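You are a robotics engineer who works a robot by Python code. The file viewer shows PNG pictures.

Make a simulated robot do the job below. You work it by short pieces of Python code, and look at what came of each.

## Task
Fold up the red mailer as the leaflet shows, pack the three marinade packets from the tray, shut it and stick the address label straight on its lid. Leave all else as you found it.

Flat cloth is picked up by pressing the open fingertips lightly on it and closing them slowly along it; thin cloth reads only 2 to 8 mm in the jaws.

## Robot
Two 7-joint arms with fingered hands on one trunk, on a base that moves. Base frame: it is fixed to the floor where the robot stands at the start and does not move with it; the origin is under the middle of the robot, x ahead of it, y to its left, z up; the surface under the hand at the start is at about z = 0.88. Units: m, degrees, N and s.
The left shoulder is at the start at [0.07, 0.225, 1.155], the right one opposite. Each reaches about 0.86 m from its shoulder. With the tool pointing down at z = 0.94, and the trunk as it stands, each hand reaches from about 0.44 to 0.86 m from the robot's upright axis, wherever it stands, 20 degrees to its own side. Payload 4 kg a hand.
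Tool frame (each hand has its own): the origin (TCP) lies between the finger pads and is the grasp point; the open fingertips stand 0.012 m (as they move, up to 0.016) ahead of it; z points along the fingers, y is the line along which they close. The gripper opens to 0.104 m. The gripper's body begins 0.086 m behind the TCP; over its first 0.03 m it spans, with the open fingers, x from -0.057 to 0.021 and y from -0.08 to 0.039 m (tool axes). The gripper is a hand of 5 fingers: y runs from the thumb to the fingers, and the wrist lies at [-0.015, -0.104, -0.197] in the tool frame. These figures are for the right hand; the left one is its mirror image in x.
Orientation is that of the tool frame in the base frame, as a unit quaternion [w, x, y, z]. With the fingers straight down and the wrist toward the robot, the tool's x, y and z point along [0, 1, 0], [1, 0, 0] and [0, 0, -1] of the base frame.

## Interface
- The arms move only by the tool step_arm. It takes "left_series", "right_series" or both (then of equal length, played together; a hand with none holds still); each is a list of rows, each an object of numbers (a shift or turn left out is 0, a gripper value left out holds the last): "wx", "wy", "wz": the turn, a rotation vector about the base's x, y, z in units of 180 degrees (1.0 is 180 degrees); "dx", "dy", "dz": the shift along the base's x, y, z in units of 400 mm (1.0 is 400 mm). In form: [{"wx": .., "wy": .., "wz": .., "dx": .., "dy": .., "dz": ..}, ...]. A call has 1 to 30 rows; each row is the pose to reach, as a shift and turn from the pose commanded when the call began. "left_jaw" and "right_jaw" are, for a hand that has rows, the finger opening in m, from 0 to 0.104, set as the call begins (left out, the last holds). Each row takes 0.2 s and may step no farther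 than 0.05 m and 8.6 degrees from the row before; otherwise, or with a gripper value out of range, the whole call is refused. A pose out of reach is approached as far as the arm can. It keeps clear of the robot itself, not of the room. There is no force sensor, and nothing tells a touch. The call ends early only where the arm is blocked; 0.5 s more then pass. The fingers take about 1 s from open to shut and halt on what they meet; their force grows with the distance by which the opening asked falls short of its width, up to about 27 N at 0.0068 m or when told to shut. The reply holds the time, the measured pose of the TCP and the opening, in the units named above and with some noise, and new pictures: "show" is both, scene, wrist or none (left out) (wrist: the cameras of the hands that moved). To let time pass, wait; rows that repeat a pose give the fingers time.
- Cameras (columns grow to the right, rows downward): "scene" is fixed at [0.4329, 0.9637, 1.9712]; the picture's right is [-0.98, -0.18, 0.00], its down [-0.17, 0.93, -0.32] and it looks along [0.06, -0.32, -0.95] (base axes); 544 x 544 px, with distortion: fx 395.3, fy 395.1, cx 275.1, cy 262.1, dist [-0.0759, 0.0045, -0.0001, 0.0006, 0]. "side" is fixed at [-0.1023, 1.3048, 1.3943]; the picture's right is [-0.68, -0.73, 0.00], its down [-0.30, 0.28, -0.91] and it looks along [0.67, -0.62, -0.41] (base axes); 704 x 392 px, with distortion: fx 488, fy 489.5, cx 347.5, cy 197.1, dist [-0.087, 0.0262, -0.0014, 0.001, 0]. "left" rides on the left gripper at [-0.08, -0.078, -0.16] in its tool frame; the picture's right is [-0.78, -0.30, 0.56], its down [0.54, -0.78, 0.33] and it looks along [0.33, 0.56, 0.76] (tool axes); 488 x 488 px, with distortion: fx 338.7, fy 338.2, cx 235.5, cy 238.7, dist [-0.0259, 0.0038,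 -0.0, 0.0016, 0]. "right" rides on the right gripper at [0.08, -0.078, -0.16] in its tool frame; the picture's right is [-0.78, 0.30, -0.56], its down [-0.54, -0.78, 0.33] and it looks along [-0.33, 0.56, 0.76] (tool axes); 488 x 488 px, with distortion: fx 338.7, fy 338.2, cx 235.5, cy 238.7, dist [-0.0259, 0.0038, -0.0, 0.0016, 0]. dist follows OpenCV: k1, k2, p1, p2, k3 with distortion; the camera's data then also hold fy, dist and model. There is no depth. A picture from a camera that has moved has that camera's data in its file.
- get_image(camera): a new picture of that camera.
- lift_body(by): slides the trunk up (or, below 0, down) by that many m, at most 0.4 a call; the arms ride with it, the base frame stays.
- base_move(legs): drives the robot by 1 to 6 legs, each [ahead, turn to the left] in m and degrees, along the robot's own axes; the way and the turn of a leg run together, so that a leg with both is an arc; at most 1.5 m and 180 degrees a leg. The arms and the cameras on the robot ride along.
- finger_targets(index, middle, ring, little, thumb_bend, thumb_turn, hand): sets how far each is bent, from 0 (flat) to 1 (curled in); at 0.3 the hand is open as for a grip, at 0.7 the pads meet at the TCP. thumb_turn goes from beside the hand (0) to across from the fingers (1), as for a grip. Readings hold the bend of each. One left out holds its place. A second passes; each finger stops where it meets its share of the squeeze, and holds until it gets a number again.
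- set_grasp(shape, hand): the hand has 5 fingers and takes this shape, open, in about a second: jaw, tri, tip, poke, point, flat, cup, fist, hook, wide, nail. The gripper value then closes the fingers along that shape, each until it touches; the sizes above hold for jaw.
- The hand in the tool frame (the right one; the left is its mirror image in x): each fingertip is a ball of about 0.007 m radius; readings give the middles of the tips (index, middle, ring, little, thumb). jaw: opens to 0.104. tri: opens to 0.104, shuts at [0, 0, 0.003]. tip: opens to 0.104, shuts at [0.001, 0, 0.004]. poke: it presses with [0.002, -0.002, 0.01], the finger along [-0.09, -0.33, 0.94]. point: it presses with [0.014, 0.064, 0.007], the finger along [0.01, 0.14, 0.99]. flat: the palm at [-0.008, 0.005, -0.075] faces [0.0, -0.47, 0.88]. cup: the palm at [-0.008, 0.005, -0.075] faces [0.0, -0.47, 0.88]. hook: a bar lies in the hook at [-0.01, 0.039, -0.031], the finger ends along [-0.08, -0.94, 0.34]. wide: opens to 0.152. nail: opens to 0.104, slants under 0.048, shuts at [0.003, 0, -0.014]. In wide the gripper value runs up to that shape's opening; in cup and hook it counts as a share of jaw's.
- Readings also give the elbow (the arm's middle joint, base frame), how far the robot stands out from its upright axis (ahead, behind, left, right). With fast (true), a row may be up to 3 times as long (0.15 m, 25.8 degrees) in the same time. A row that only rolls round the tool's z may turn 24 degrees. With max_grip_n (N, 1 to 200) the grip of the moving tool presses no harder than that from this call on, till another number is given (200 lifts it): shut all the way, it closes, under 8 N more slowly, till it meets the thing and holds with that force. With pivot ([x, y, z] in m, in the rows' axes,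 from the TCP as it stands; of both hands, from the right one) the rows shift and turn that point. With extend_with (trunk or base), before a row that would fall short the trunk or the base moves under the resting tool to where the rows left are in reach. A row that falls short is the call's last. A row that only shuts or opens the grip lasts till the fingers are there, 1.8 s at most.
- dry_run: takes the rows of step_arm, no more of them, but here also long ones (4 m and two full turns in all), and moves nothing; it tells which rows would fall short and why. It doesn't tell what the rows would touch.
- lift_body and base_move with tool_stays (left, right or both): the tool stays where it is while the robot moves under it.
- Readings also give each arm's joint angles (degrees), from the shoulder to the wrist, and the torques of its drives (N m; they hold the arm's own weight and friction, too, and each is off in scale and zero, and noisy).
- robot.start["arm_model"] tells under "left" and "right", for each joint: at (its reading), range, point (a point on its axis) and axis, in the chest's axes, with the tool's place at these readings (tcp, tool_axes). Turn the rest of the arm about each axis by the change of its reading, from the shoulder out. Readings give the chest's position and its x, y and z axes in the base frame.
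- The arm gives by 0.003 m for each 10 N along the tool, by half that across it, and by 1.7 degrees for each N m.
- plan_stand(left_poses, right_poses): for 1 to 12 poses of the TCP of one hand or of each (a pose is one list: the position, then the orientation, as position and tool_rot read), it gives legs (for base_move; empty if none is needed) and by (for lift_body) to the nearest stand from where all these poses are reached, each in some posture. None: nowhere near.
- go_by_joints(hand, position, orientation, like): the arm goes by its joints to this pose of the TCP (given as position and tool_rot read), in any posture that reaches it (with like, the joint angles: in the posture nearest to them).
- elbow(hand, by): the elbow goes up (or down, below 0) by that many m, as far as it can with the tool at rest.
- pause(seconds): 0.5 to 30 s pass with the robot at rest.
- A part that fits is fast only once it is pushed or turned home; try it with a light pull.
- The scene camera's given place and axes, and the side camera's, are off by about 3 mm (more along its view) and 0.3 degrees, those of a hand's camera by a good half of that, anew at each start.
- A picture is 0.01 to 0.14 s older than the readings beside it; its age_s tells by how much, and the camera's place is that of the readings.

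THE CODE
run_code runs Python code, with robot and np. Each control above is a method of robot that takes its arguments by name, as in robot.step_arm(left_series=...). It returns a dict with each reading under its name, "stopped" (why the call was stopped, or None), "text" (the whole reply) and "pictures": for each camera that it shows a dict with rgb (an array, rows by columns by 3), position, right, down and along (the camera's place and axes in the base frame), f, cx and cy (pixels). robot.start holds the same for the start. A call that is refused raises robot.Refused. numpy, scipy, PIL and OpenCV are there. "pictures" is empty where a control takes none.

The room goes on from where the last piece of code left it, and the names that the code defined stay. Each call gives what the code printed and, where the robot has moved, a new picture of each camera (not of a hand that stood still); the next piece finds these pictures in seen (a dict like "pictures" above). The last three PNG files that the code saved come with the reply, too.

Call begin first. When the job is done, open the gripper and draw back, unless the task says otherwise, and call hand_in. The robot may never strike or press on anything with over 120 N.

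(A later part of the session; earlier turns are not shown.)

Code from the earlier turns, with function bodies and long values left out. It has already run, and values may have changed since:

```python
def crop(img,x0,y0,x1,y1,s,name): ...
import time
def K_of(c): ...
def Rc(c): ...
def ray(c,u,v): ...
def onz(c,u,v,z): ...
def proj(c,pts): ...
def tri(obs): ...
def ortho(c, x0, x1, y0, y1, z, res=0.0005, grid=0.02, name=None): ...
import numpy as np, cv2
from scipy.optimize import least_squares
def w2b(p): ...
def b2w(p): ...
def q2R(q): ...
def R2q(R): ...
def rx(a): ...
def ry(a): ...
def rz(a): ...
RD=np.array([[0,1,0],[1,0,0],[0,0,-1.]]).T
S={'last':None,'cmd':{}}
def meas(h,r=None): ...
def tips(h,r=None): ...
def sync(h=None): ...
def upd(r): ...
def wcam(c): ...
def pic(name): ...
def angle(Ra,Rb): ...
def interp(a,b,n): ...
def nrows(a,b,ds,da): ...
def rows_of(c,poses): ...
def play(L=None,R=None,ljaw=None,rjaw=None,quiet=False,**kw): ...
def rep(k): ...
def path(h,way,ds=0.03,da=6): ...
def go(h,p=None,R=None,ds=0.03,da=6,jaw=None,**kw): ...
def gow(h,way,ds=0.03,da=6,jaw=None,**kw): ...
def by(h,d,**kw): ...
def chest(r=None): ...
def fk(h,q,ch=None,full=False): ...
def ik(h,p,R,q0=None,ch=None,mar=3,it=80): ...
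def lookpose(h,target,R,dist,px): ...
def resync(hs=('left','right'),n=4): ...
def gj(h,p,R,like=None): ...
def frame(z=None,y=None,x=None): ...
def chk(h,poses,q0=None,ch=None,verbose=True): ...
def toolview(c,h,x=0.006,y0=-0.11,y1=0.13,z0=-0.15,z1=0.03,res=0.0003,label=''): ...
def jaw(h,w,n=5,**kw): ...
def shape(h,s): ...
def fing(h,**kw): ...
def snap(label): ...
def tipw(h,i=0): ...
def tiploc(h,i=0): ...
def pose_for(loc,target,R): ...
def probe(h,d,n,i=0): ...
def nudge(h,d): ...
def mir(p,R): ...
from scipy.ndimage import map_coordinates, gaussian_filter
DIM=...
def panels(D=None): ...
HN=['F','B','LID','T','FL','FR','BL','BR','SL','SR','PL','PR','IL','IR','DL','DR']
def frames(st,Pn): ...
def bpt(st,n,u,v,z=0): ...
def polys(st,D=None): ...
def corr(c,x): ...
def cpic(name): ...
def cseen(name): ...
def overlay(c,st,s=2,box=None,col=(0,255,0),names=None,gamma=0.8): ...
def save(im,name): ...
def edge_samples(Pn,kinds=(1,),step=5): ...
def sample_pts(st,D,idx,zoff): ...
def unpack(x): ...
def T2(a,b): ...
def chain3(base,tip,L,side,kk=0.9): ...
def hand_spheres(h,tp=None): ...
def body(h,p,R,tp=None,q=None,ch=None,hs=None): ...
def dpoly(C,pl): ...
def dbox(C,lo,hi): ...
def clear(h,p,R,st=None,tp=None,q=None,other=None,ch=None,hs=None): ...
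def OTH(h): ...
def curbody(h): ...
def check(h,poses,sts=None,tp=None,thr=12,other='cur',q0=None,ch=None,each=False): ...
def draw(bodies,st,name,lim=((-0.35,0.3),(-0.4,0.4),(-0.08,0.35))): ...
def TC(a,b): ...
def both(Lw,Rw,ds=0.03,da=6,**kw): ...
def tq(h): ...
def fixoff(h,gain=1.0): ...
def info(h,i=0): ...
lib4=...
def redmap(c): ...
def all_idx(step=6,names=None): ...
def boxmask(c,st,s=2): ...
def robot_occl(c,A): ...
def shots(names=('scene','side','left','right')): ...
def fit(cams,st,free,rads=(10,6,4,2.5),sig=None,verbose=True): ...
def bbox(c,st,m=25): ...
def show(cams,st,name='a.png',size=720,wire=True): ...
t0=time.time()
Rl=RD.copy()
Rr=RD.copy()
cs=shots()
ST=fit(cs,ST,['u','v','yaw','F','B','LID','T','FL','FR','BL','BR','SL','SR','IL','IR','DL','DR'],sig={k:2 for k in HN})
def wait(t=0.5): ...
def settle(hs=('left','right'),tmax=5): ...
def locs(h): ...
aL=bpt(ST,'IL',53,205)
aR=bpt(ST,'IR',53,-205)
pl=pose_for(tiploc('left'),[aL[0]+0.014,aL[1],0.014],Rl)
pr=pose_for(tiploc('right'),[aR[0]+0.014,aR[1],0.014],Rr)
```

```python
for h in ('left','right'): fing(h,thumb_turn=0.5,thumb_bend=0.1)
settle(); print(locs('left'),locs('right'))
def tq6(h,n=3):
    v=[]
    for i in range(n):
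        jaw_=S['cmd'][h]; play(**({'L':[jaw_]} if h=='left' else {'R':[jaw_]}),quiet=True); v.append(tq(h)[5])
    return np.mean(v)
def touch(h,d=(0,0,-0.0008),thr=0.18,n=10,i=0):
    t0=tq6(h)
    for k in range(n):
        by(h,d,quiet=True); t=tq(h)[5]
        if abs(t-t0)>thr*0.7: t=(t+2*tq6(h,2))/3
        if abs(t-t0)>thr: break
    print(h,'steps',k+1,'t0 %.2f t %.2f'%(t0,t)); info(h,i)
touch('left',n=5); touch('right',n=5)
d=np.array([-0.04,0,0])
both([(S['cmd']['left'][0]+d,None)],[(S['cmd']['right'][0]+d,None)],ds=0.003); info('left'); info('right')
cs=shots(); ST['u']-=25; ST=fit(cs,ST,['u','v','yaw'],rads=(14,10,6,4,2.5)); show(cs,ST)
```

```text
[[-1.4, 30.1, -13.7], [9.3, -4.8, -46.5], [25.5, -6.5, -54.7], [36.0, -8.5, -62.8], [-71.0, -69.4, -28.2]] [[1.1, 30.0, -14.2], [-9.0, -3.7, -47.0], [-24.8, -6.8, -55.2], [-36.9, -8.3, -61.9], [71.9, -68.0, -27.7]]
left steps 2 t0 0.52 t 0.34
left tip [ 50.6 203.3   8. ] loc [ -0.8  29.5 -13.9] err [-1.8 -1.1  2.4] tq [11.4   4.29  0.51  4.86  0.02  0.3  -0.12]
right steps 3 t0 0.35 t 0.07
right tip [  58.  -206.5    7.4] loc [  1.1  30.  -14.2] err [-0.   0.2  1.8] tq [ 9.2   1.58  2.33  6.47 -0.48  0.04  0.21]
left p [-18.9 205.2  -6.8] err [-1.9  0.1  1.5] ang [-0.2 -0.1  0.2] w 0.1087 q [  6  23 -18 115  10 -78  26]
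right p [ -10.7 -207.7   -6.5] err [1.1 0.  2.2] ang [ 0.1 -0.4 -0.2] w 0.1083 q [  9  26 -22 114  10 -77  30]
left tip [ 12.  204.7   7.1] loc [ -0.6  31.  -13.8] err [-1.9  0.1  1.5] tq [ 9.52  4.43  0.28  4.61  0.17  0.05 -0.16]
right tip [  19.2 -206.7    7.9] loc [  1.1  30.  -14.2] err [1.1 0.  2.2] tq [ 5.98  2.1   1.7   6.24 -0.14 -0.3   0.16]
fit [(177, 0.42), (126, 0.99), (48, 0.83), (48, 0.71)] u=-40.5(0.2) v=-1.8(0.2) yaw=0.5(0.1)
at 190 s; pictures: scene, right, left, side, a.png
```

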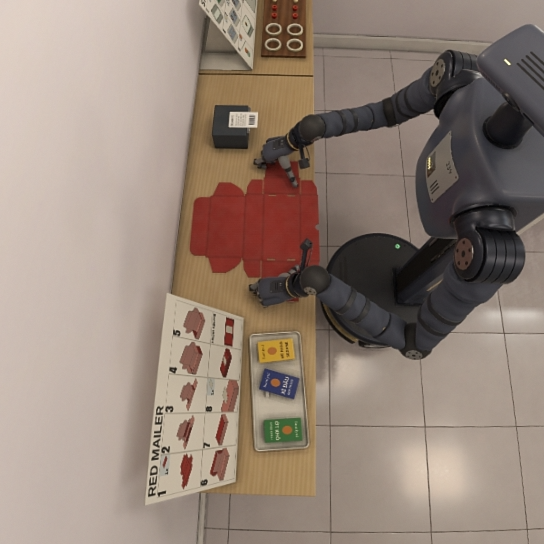

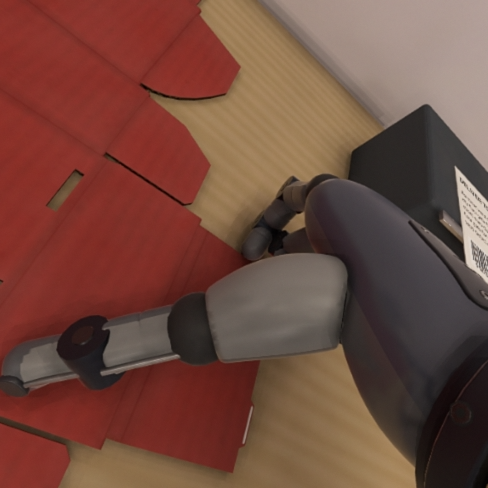

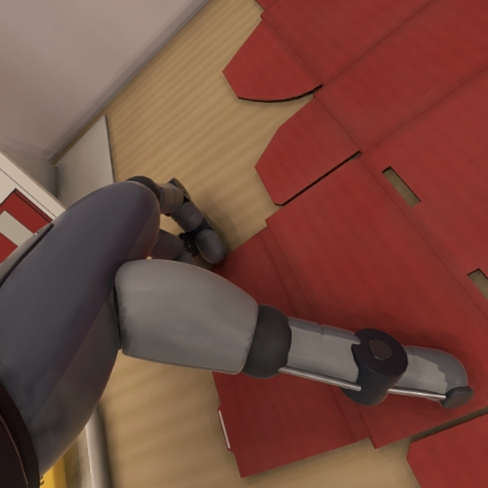

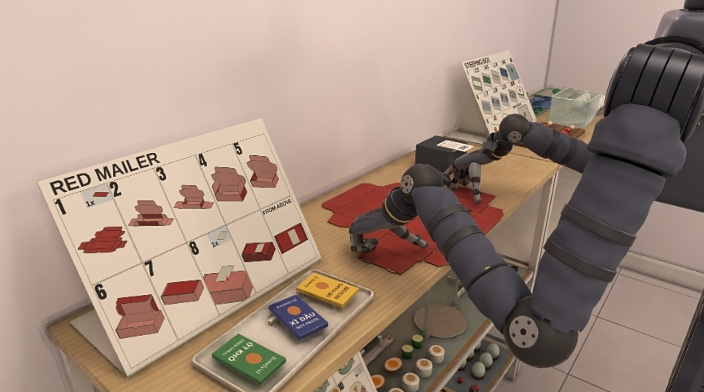

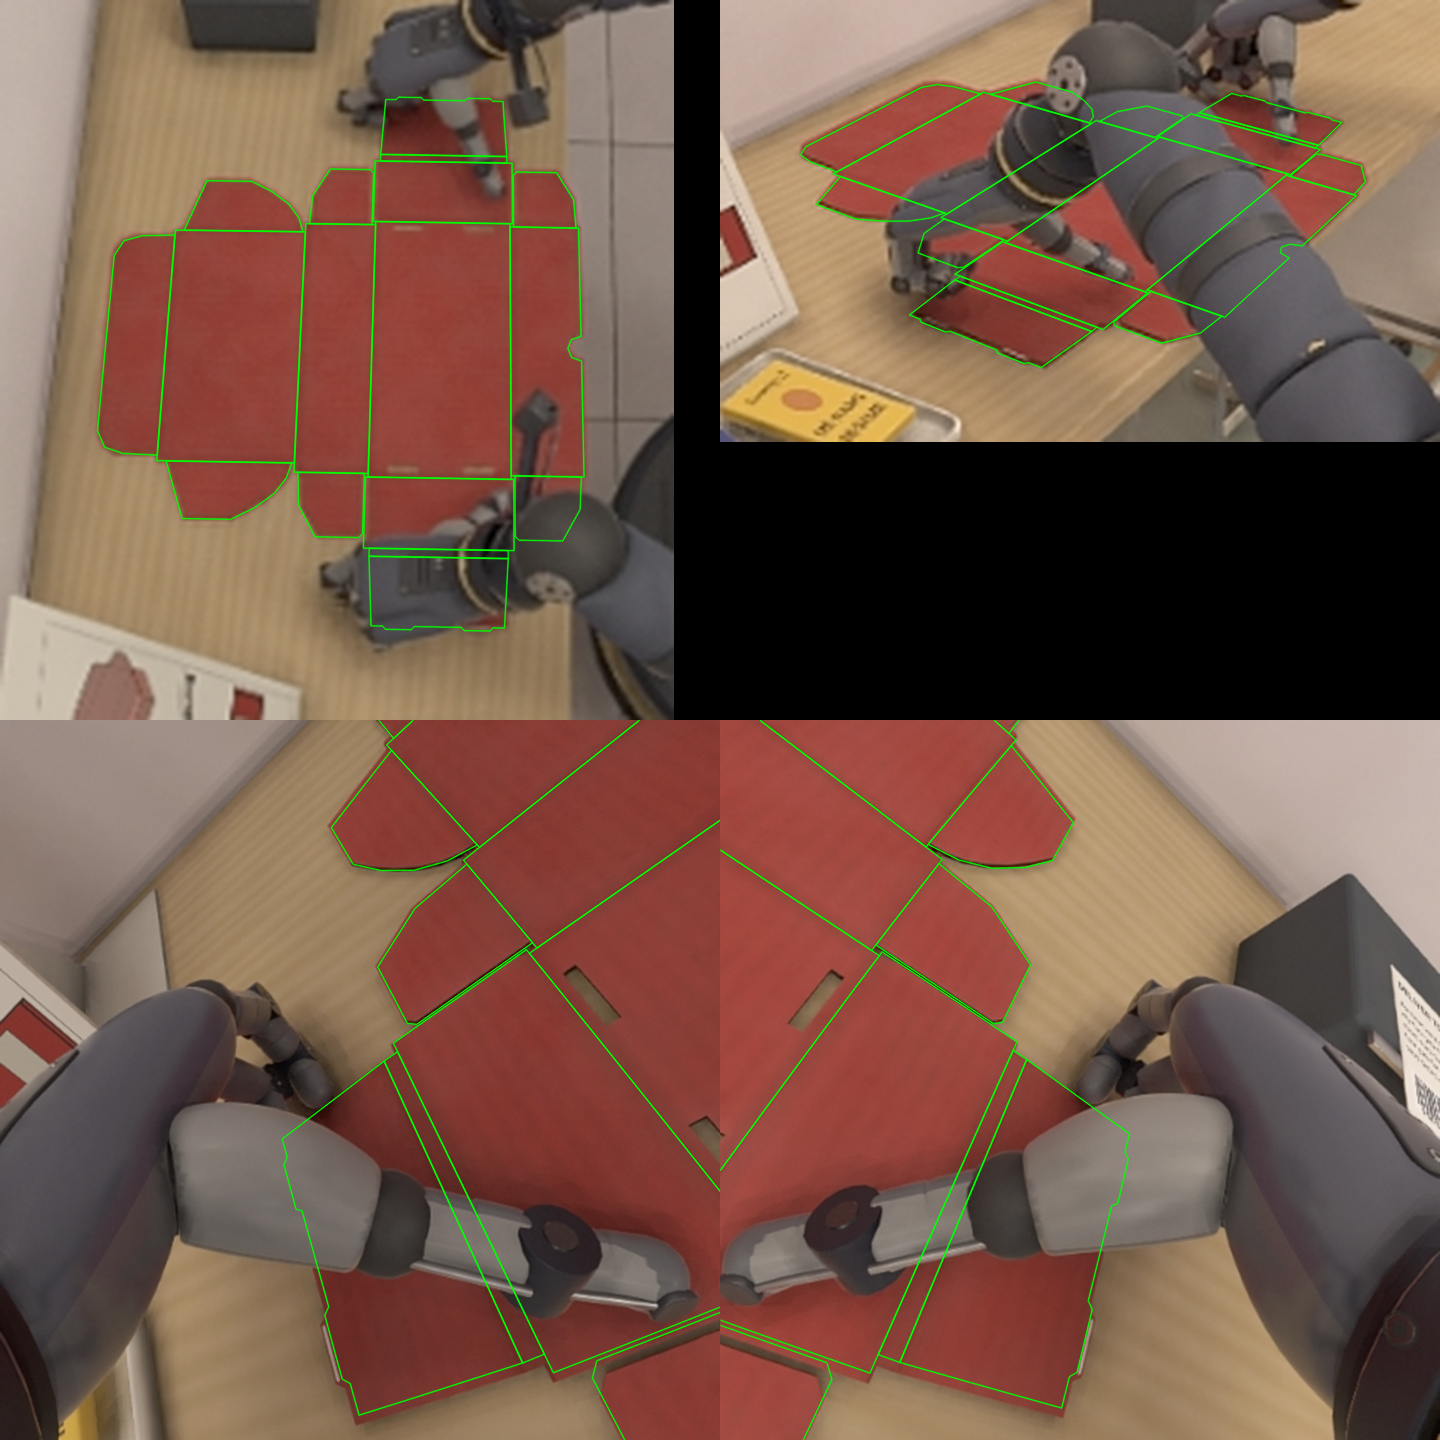

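```python
d=np.array([-0.071,0,0.0004])
both([(S['cmd']['left'][0]+d+[0.001,0,0],None)],[(S['cmd']['right'][0]+d-[0.001,0,0],None)],ds=0.005); info('left'); info('right')
cs=shots(); ST['u']-=71; ST=fit(cs,ST,['u','v','yaw']); 
d=np.array([-0.003,0,0.012])
both([(S['cmd']['left'][0]+d,None)],[(S['cmd']['right'][0]+d,None)],ds=0.002); info('left'); info('right')
cs=shots(); show(cs,ST)
```

```text
left p [-89.7 204.5  -6.9] err [-2.6 -0.6  1. ] ang [-0.2 -0.1  0.2] w 0.1087 q [ -6  26 -16 127   7 -79  28]
right p [ -84.2 -207.2   -5.9] err [-0.3  0.5  2.4] ang [ 0.1 -0.2 -0.1] w 0.1083 q [ -3  29 -20 126   7 -79  33]
left tip [-58.7 204.    7. ] loc [ -0.6  31.  -13.8] err [-2.6 -0.6  1. ] tq [ 5.37  5.25  0.41  4.93  0.01  0.12 -0.11]
right tip [ -54.3 -206.2    8.4] loc [  1.1  30.  -14.2] err [-0.3  0.5  2.4] tq [ 4.76  2.65  1.83  6.37 -0.51 -0.06  0.18]
fit [(170, 0.4), (127, 0.75), (58, 2.3), (58, 1.47)] u=-112.5(0.3) v=-2.5(0.2) yaw=0.3(0.1)
left p [-91.8 204.1   3.9] err [-1.8 -1.  -0.2] ang [-0.1 -0.1  0.2] w 0.1084 q [ -5  26 -16 129   8 -81  28]
right p [ -86.9 -208.2    3.8] err [-0.  -0.5  0.1] ang [ 0.1 -0.1 -0.2] w 0.1077 q [ -3  29 -20 128   8 -81  33]
left tip [-62.  203.5  18.4] loc [ -0.7  29.8 -14.5] err [-1.8 -1.  -0.2] tq [ 7.94  4.74  0.81  5.53 -0.25  0.43 -0.13]
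right tip [ -56.9 -207.2   18. ] loc [  1.1  30.  -14.2] err [-0.  -0.5  0.1] tq [ 6.4   2.96  2.29  7.55 -0.7   0.28  0.28]
at 195 s; pictures: scene, right, left, side, a.png
```

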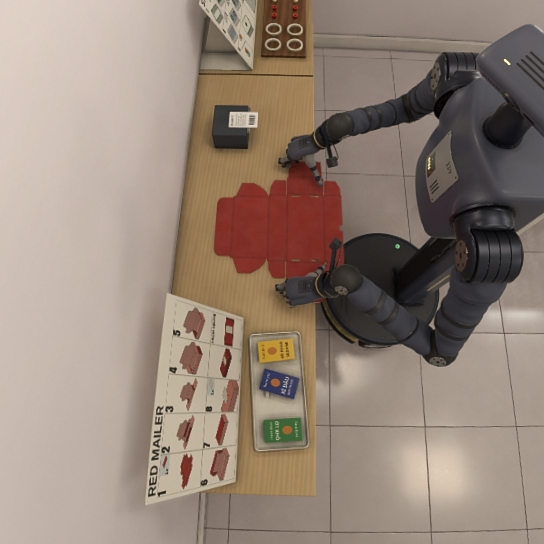

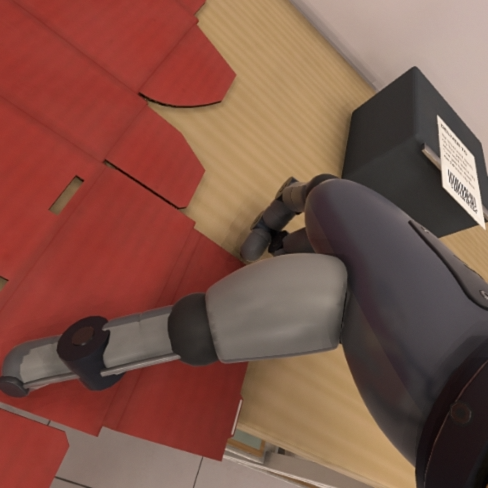

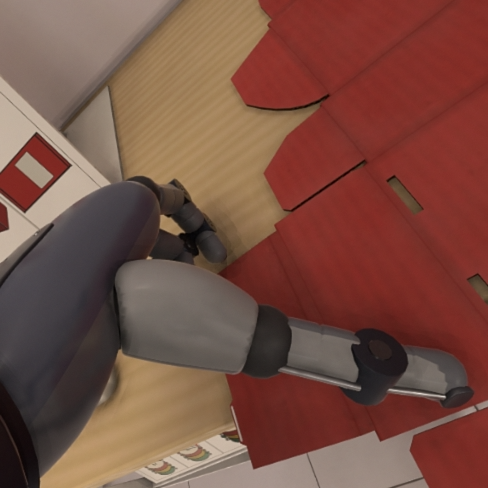

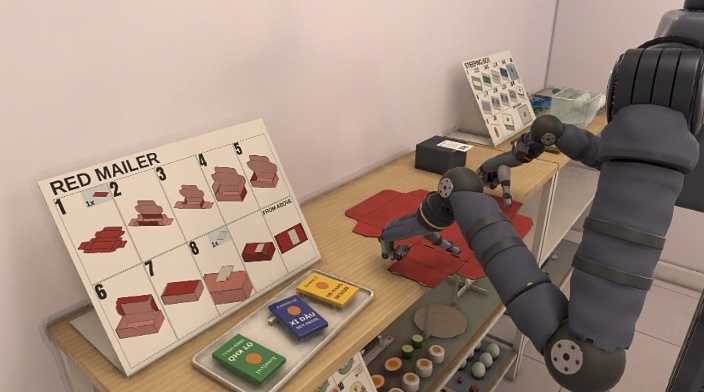

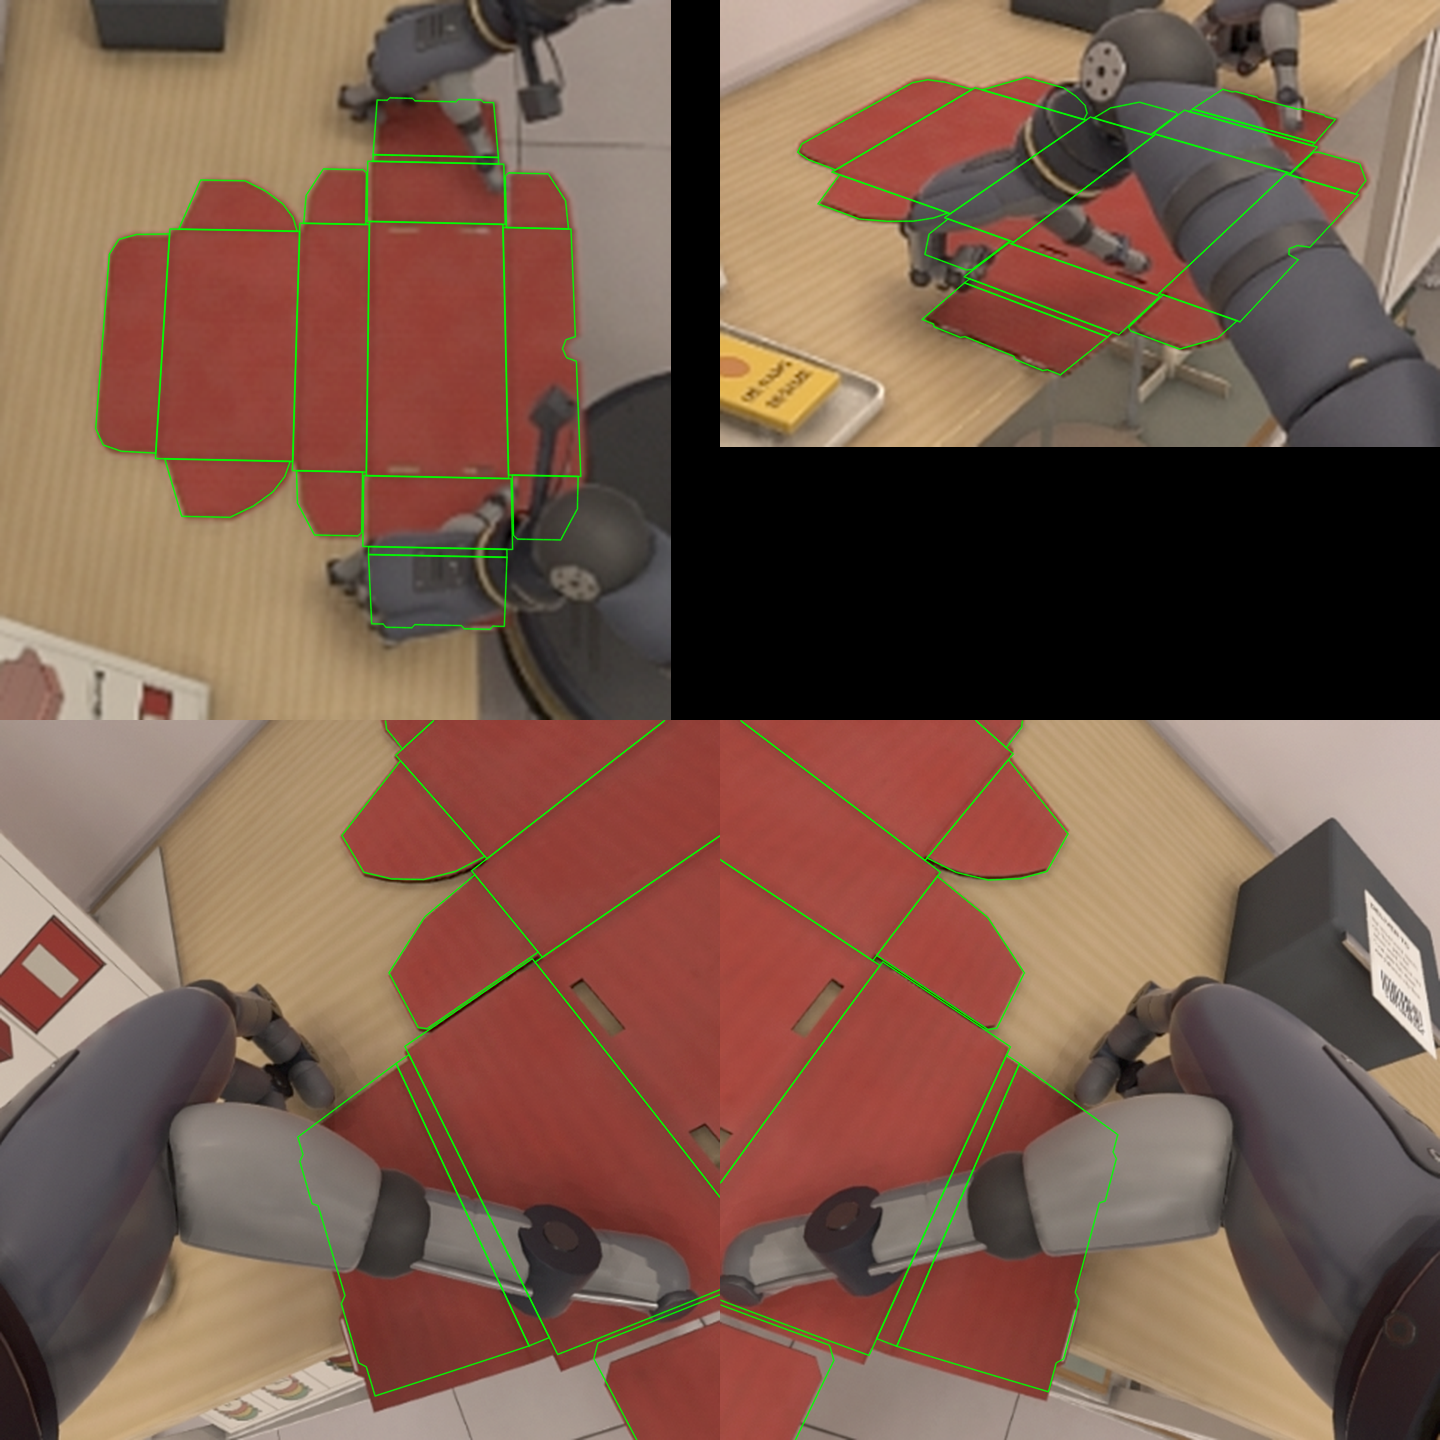

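```python
ST=fit(cs,ST,['u','v','yaw','z','F','FL','FR','SL','SR','IL','IR'],rads=(5,4,2.5),sig={'z':1})
d=np.array([0,0,0.012])
both([(S['cmd']['left'][0]+d+[0,-0.003,0],None)],[(S['cmd']['right'][0]+d+[0,0.003,0],None)],ds=0.002); info('left'); info('right')
cs=shots(); ST=fit(cs,ST,['u','v','yaw','z','F','FL','FR','SL','SR','IL','IR'],rads=(7,5,4,2.5),sig={'z':1}); show(cs,ST)
```

```text
fit [(166, 0.49), (133, 0.67), (63, 0.58), (62, 0.65)] u=-115.3(0.2) v=-2.0(0.3) yaw=0.5(0.1) z=2.2(0.3) F=-1.1(1.8) FL=-0.3(1.5) FR=-2.7(2.3) SL=-0.4(1.0) SR=-0.5(1.2) IL=0.2(2.5) IR=-1.6(2.8)
left p [-93.  201.8  16.6] err [-2.9 -0.3  0.5] ang [-0.1 -0.1  0.2] w 0.1084 q [ -4  26 -16 131   8 -84  28]
right p [ -87.1 -204.6   16.8] err [-0.2  0.1  1.1] ang [ 0.1 -0.1 -0.2] w 0.1077 q [ -1  30 -21 130   8 -83  34]
left tip [-63.2 201.2  31.1] loc [ -0.7  29.8 -14.5] err [-2.9 -0.3  0.5] tq [ 8.17  4.23  0.56  5.67 -0.43  0.44 -0.05]
right tip [ -57.1 -203.6   31. ] loc [  1.1  30.  -14.2] err [-0.2  0.1  1.1] tq [ 6.81  2.59  2.55  7.19 -0.66  0.28  0.22]
fit [(163, 0.45), (123, 0.5), (67, 0.49), (66, 0.63)] u=-114.8(0.2) v=-1.3(0.3) yaw=0.3(0.1) z=3.4(0.3) F=-2.4(1.8) FL=-0.5(1.5) FR=-0.6(2.5) SL=-2.3(1.4) SR=0.0(1.3) IL=3.5(3.3) IR=-1.8(3.1)
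at 197 s; pictures: scene, right, left, side, a.png
```

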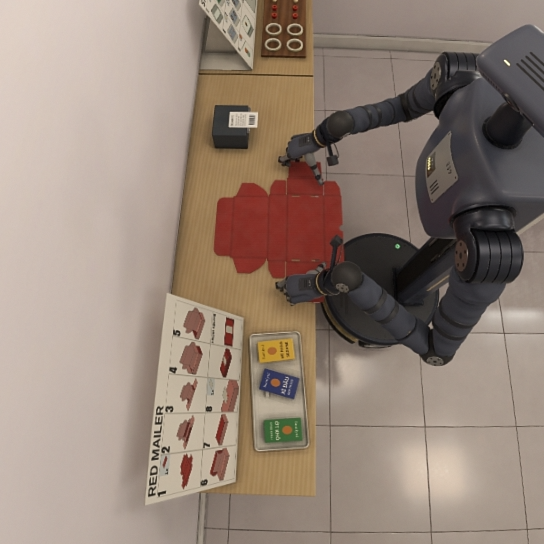

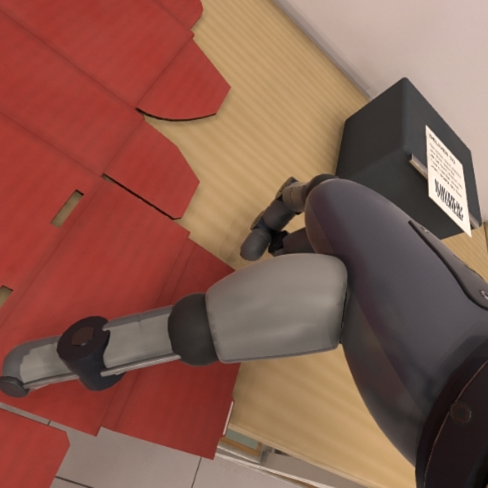

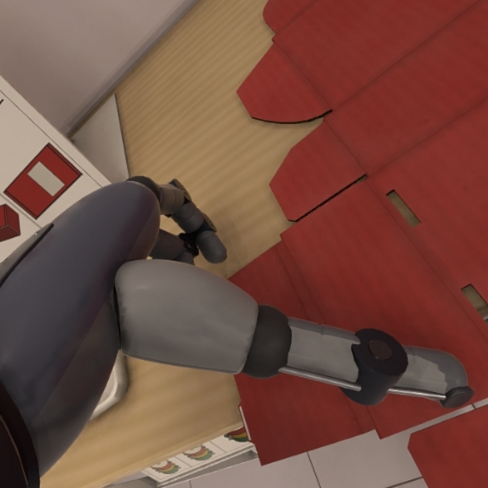

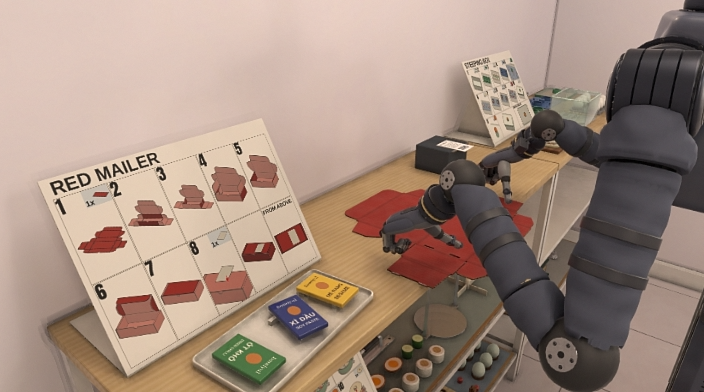

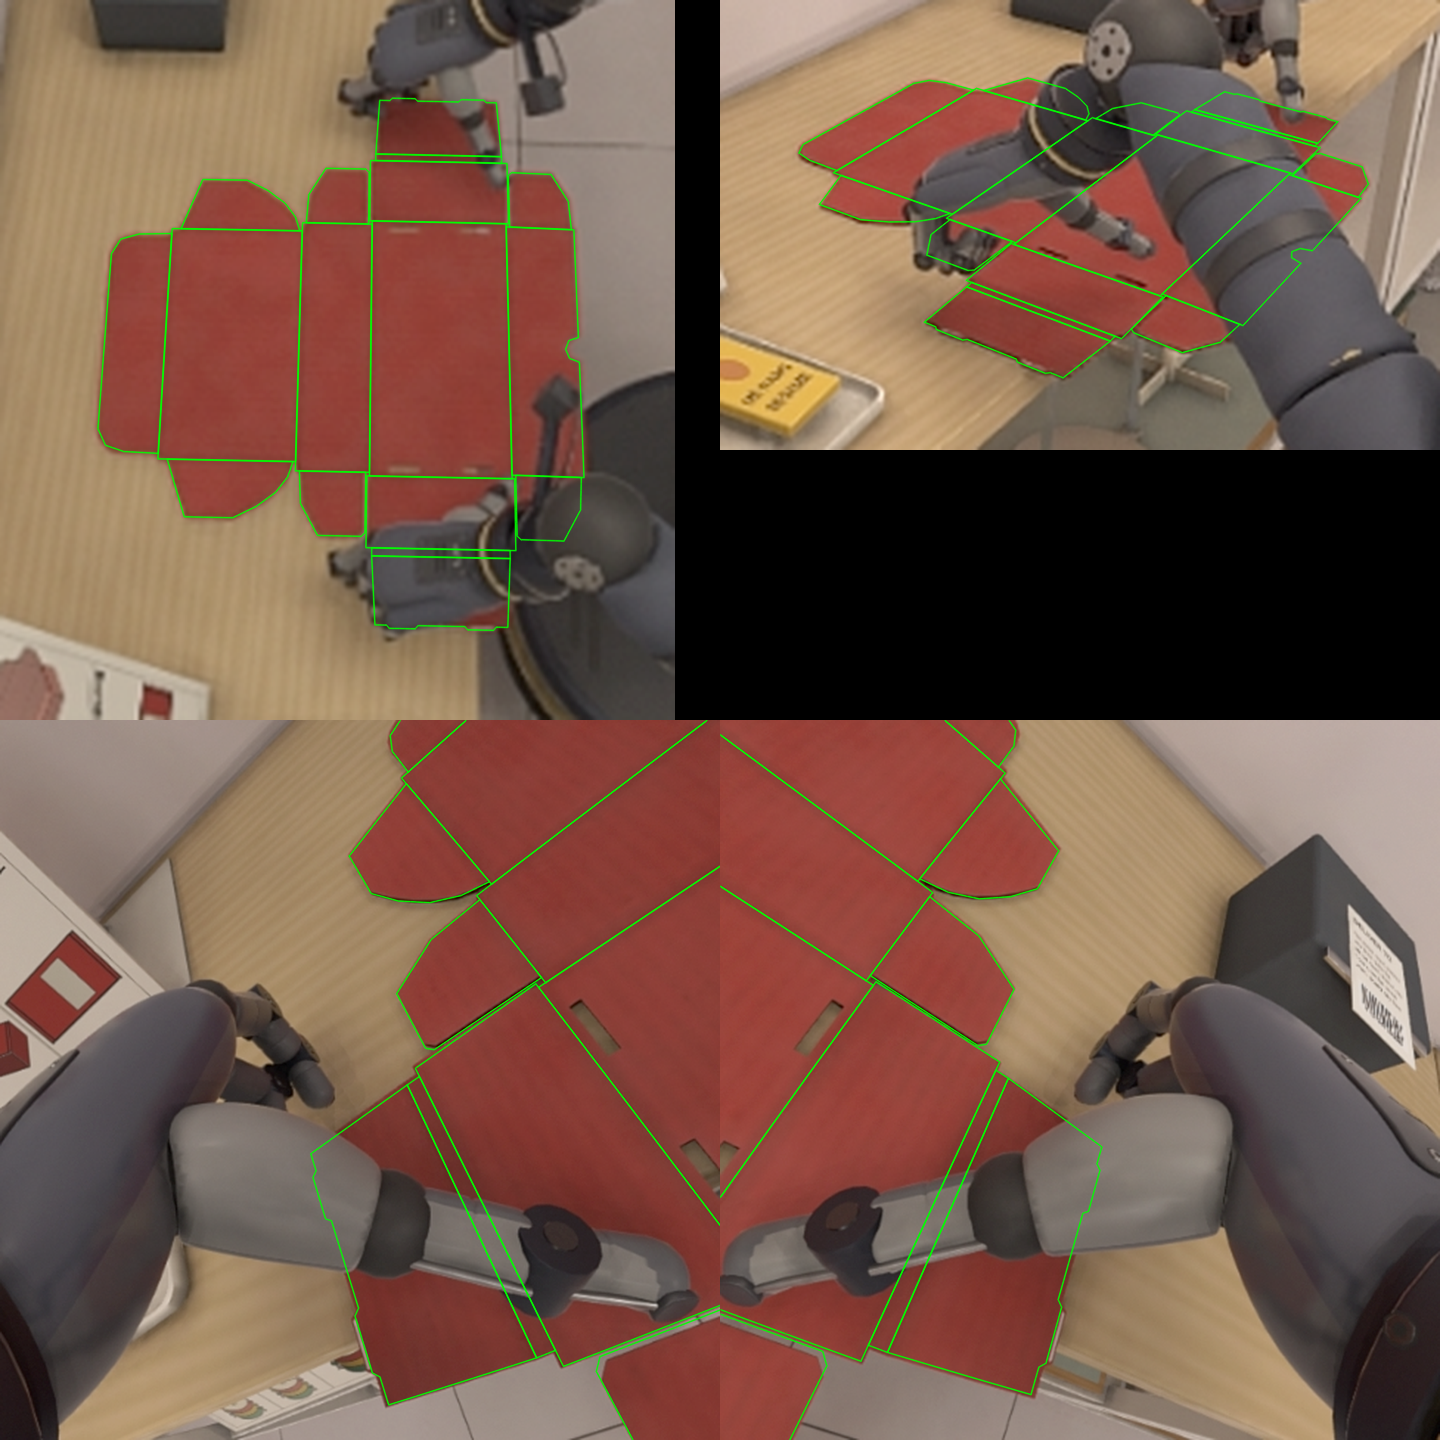

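```python
for k in HN: ST[k]=0.
ST['z']=1.5; ST['u']=-114.5
both([([-0.03,0.2,0.12],None)],[([-0.03,-0.2,0.12],None)],quiet=True)
upd(robot.base_move(legs=[[0.05,0]])); wait(1); resync(n=1); print(chest()[0])
shape('left','jaw'); fing('left',thumb_bend=0.1,thumb_turn=0.0); settle(); print(locs('left'))
RH=rz(-25)@ry(-28)@RD
pH=pose_for(tiploc('left',1),[-0.085,0.005,0.009],RH)
check('left',path('left',[(pH+[0,0,0.05],RH),(pH,RH)]),ST)
Rn=rz(15)@RD; e=bpt(ST,'T',DIM['a']+DIM['hb']+DIM['lid']+DIM['tl'],-5); print(e)
pn=pose_for(tiploc('right'),[e[0]+0.012,e[1],0.008],Rn)
_,_,qL=check('left',[(pH,RH)],ST)
_,_,qR=check('right',path('right',[(pn+[0,0,0.05],Rn),(pn,Rn)]),ST,other=body('left',pH,RH,q=qL))
draw([body('left',pH,RH,q=qL),body('right',pn,Rn,q=qR)],ST,'a.png')
```

```text
left [0.0207 0.2001 0.1198] sd [0. 0. 0.]
right [ 0.0216 -0.2004  0.1205] sd [0. 0. 0.]
[-0.4611 -0.0053  0.3933]
[[-5.4, 57.1, 3.4], [11.3, 59.7, 4.4], [27.3, 58.7, 1.4], [43.7, 57.4, -18.8], [-108.1, -43.2, -88.0]]
left ik 0.0044 q [-25  24 -43 128 -38 -36  41] {'table': (1.7, 'iT', 10), 'base': (-1.4, 'iT', 10)}
[ 0.1596 -0.0048  0.0023]
left ik 0.0 q [-30  19 -38 128 -32 -32  31] {'table': (1.7, 'iT', 0), 'base': (-1.4, 'iT', 0)}
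right ik 0.0 q [ 34   4 -39  81   9 -71  25] {'table': (0.8, 'i3', 9), 'T': (5.5, 'iT', 9)}
at 207 s; pictures: scene, right, left, side, a.png
```

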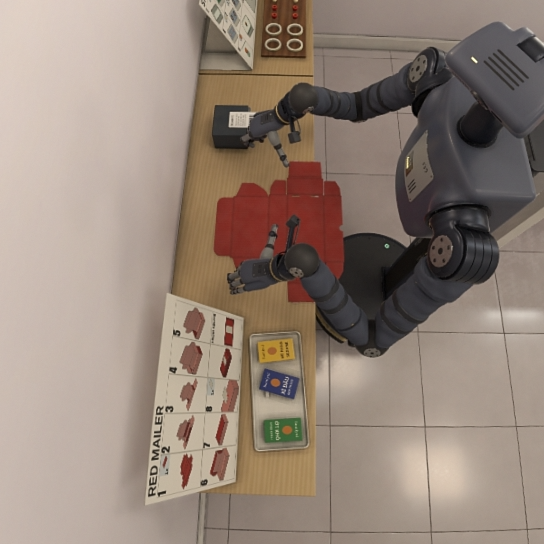

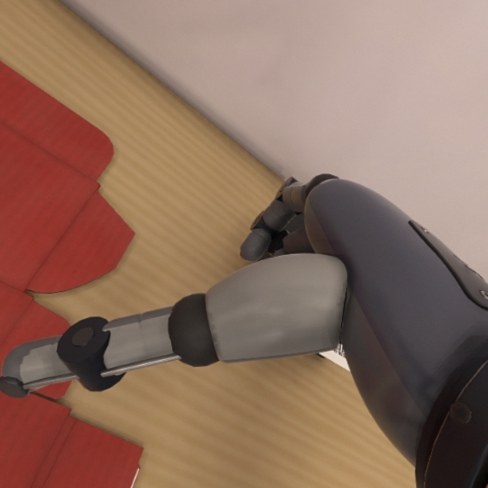

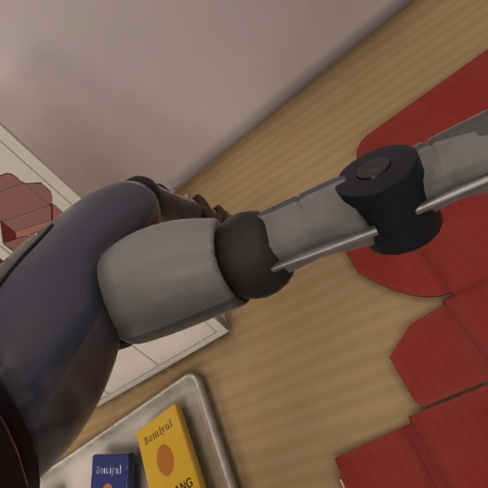

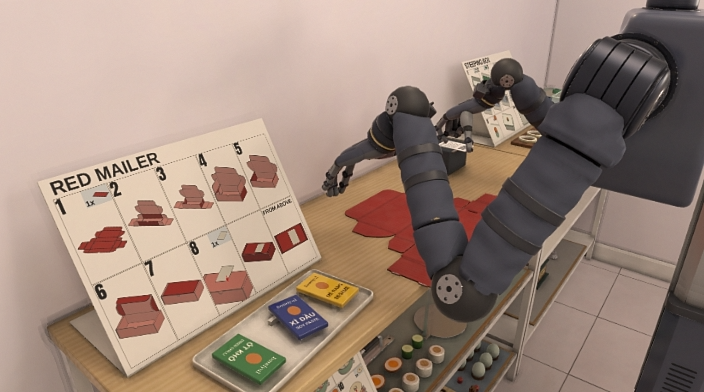

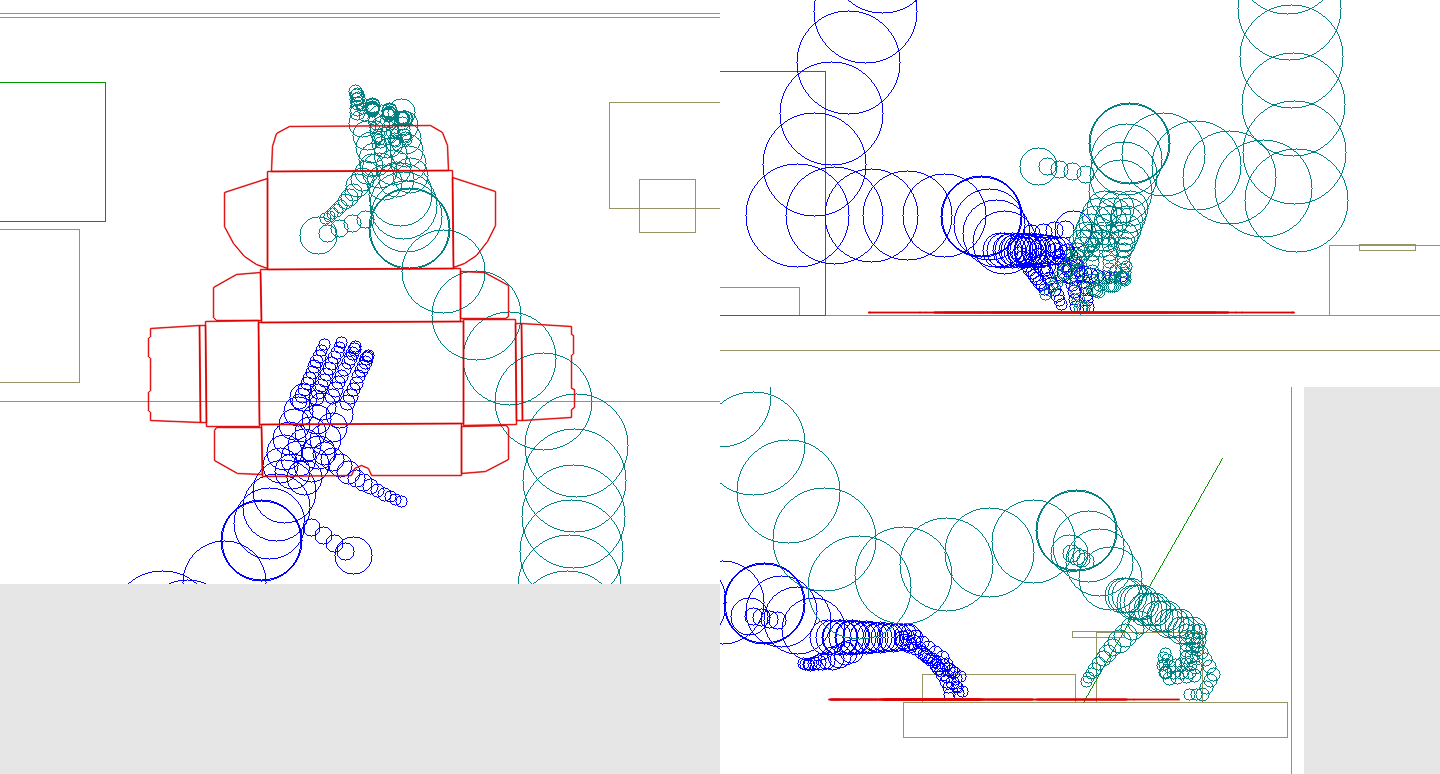

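```python
def dry(h,poses):
    c=S['cmd'][h]; idx_=np.unique(np.linspace(0,len(poses)-1,min(30,len(poses))).round().astype(int))
    r=robot.dry_run(**{h+'_series':rows_of(c,[poses[i] for i in idx_])}); print('dry:',r['text'][:500])
RH=rz(-45)@ry(-28)@RD
pH=pose_for(tiploc('left',1),[-0.088,0.005,0.009],RH)
ps=path('left',[(pH+[0.03,0.02,0.06],RH),(pH+[0,0,0.008],RH)])
check('left',ps,ST); dry('left',ps)
play(L=ps)
touch('left',d=(0,0,-0.0015),thr=0.9,n=10,i=1); print(tips('left')*1000)
```

```text
left ik 0.0 q [-23  32 -31 129  17 -28  -5] {'table': (9.7, 'iT', 11), 'base': (6.6, 'iT', 11)}
dry: every row is in reach
left fingertips at the last pose, as now bent (base frame): [[0.431, 0.463, 0.897], [0.443, 0.476, 0.898], [0.451, 0.489, 0.9], [0.452, 0.51, 0.917], [0.265, 0.46, 0.931]]
left p [-135.3   36.8   -6.2] err [-0.6  1.   0.9] ang [-0.2 -0.  -0. ] w 0.1546 q [-22  32 -32 130  16 -28  -4]
left steps 10 t0 0.82 t 0.10
left tip [-88.6   4.7   8.4] loc [10.9 61.6  3. ] err [-0.9  0.5  3.6] tq [ 0.56  4.54 -0.46  4.28  0.07  0.05 -0.1 ]
[[-101.4722   -5.7677    8.127 ]
 [ -88.6431    4.7387    8.4207]
 [ -79.3895   18.6779    8.3961]
 [ -75.8856   39.689    24.7251]
 [-268.6433   16.5254   38.1868]]
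at 216 s; pictures: scene, left, side
```

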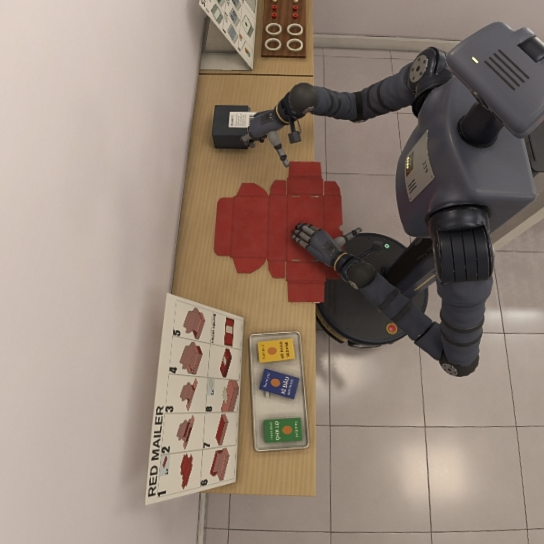

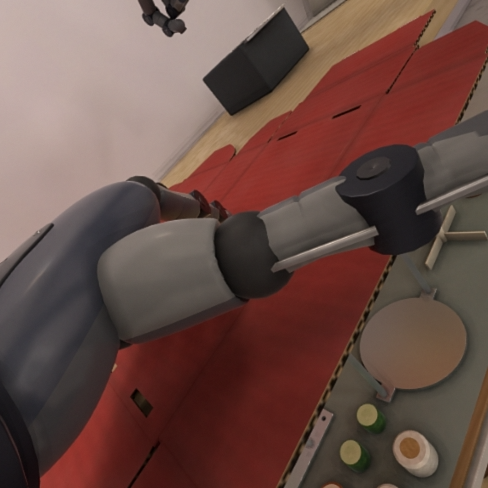

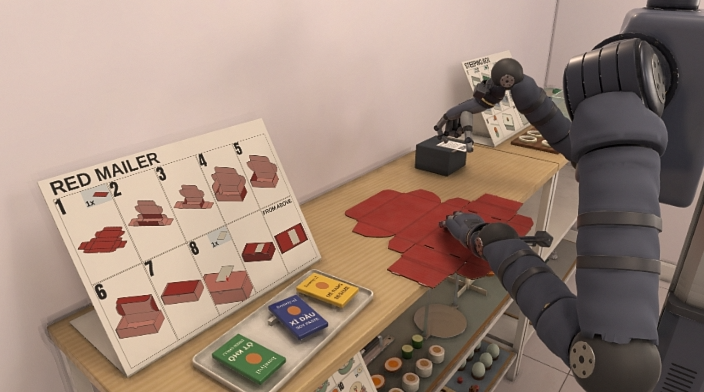

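```python
by('left',[0,0,-0.004]); info('left',1)
cs=shots(('scene','side')); ST=fit(cs,ST,['u','v','yaw'],rads=(4,2.5))
TL=DIM['a']+DIM['hb']+DIM['lid']+DIM['tl']
e=bpt(ST,'T',TL,-5); print(e)
Rn=rz(10)@RD
pn=pose_for(tiploc('right'),[e[0]+0.012,e[1],0.012],Rn)
ps=path('right',[(pn+[0,0,0.05],Rn),(pn,Rn)]); check('right',ps,ST); play(R=ps)
touch('right',thr=0.2,n=10)
```

```text
left p [-134.9   36.3  -20.1] err [-0.2  0.6  6. ] ang [-1. -1. -0.] w 0.156 q [-23  32 -33 126  16 -23  -5]
left tip [-88.    5.1   7.4] loc [11.1 61.6  3.2] err [-0.2  0.6  6. ] tq [-0.83  4.77 -0.94  2.22  0.02 -0.59 -0.17]
fit [(204, 0.48), (206, 0.61)] u=-114.6(0.3) v=-1.7(0.4) yaw=0.5(0.1)
[ 0.1595 -0.0044  0.0023]
right ik 0.0 q [ 34   3 -39  81   5 -73  30] {'table': (4.8, 'i3', 9), 'T': (7.6, 'iT', 9)}
right p [137.9  -7.7  -3. ] err [-4.2  3.  -0.8] ang [-0.2  0.1  0. ] w 0.1078 q [ 38   7 -48  81  10 -73  38]
right steps 8 t0 0.39 t -0.12
right tip [171.6  -3.6   7.3] loc [  0.8  29.6 -15. ] err [0.6 1.2 0.7] tq [12.65 -3.45  2.23  5.86 -0.43 -0.16  0.19]
at 226 s; pictures: scene, right, side
```

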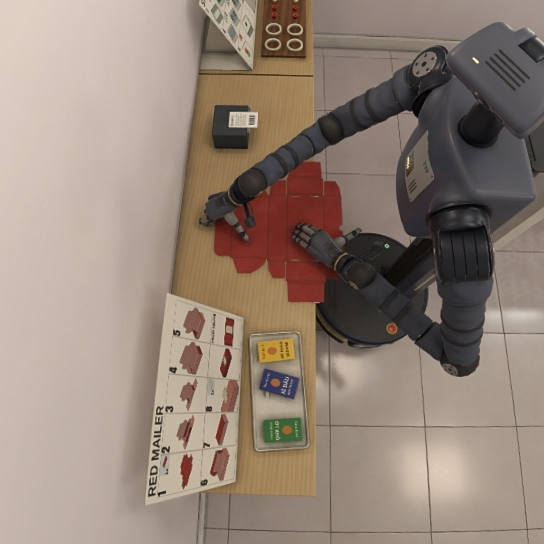

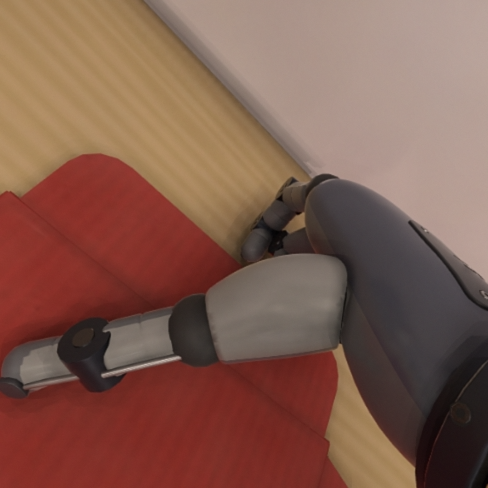

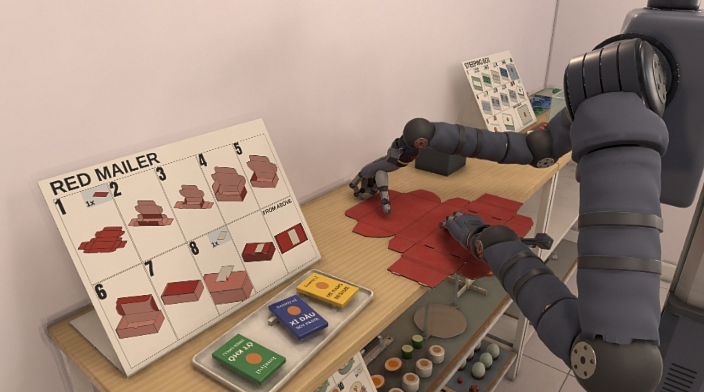

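```python
by('right',[0,0,0.0005],quiet=True)
for k in range(7):
    by('right',[-0.002,0,0],quiet=True); info('right')
cs=shots(); ST2=fit(cs,ST,['u','v','yaw','B','LID','T'],rads=(5,4,2.5)); show(cs,ST)
crop(cs['right']['rgb'],170,170,320,300,7,'b.png')
```

```text
right tip [169.3  -2.1   6.9] loc [  1.4  29.5 -14. ] err [0.4 2.1 0.9] tq [12.61 -4.08  1.85  6.36 -0.36 -0.15  0.24]
right tip [166.8  -0.6   7. ] loc [  1.4  29.5 -14. ] err [-0.   3.6  1. ] tq [12.91 -3.62  2.61  6.38 -0.5  -0.13  0.24]
right tip [164.1  -2.1   7.7] loc [  1.4  29.5 -14. ] err [-0.8  2.1  1.7] tq [12.82 -3.73  2.28  6.6  -0.51 -0.16  0.27]
right tip [165.3  -2.5   7.7] loc [  0.3  31.2 -13.8] err [0.6 2.4 1.9] tq [12.08 -4.47  2.    6.78 -0.3  -0.24  0.17]
right tip [164.9  -2.4   7.2] loc [  1.1  31.8 -13.7] err [1.7 1.6 1.4] tq [11.93 -3.46  2.05  6.44 -0.23 -0.42  0.18]
right tip [163.4  -1.4   6.9] loc [  1.1  31.8 -13.7] err [2.3 2.7 1.1] tq [10.63 -4.42  1.17  6.08  0.09 -0.55  0.19]
right tip [164.7  -1.8   8.3] loc [  1.   34.4 -14.6] err [2.9 1.9 1.6] tq [10.15 -3.69  1.38  5.75  0.2  -0.87  0.13]
fit [(127, 0.39), (192, 0.51), (70, 0.73), (33, 1.11)] u=-114.7(0.3) v=-2.4(0.4) yaw=0.6(0.1) B=0.2(0.7) LID=-0.1(1.2) T=0.0(1.6)
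at 230 s; pictures: scene, right, side, a.png, b.png
```

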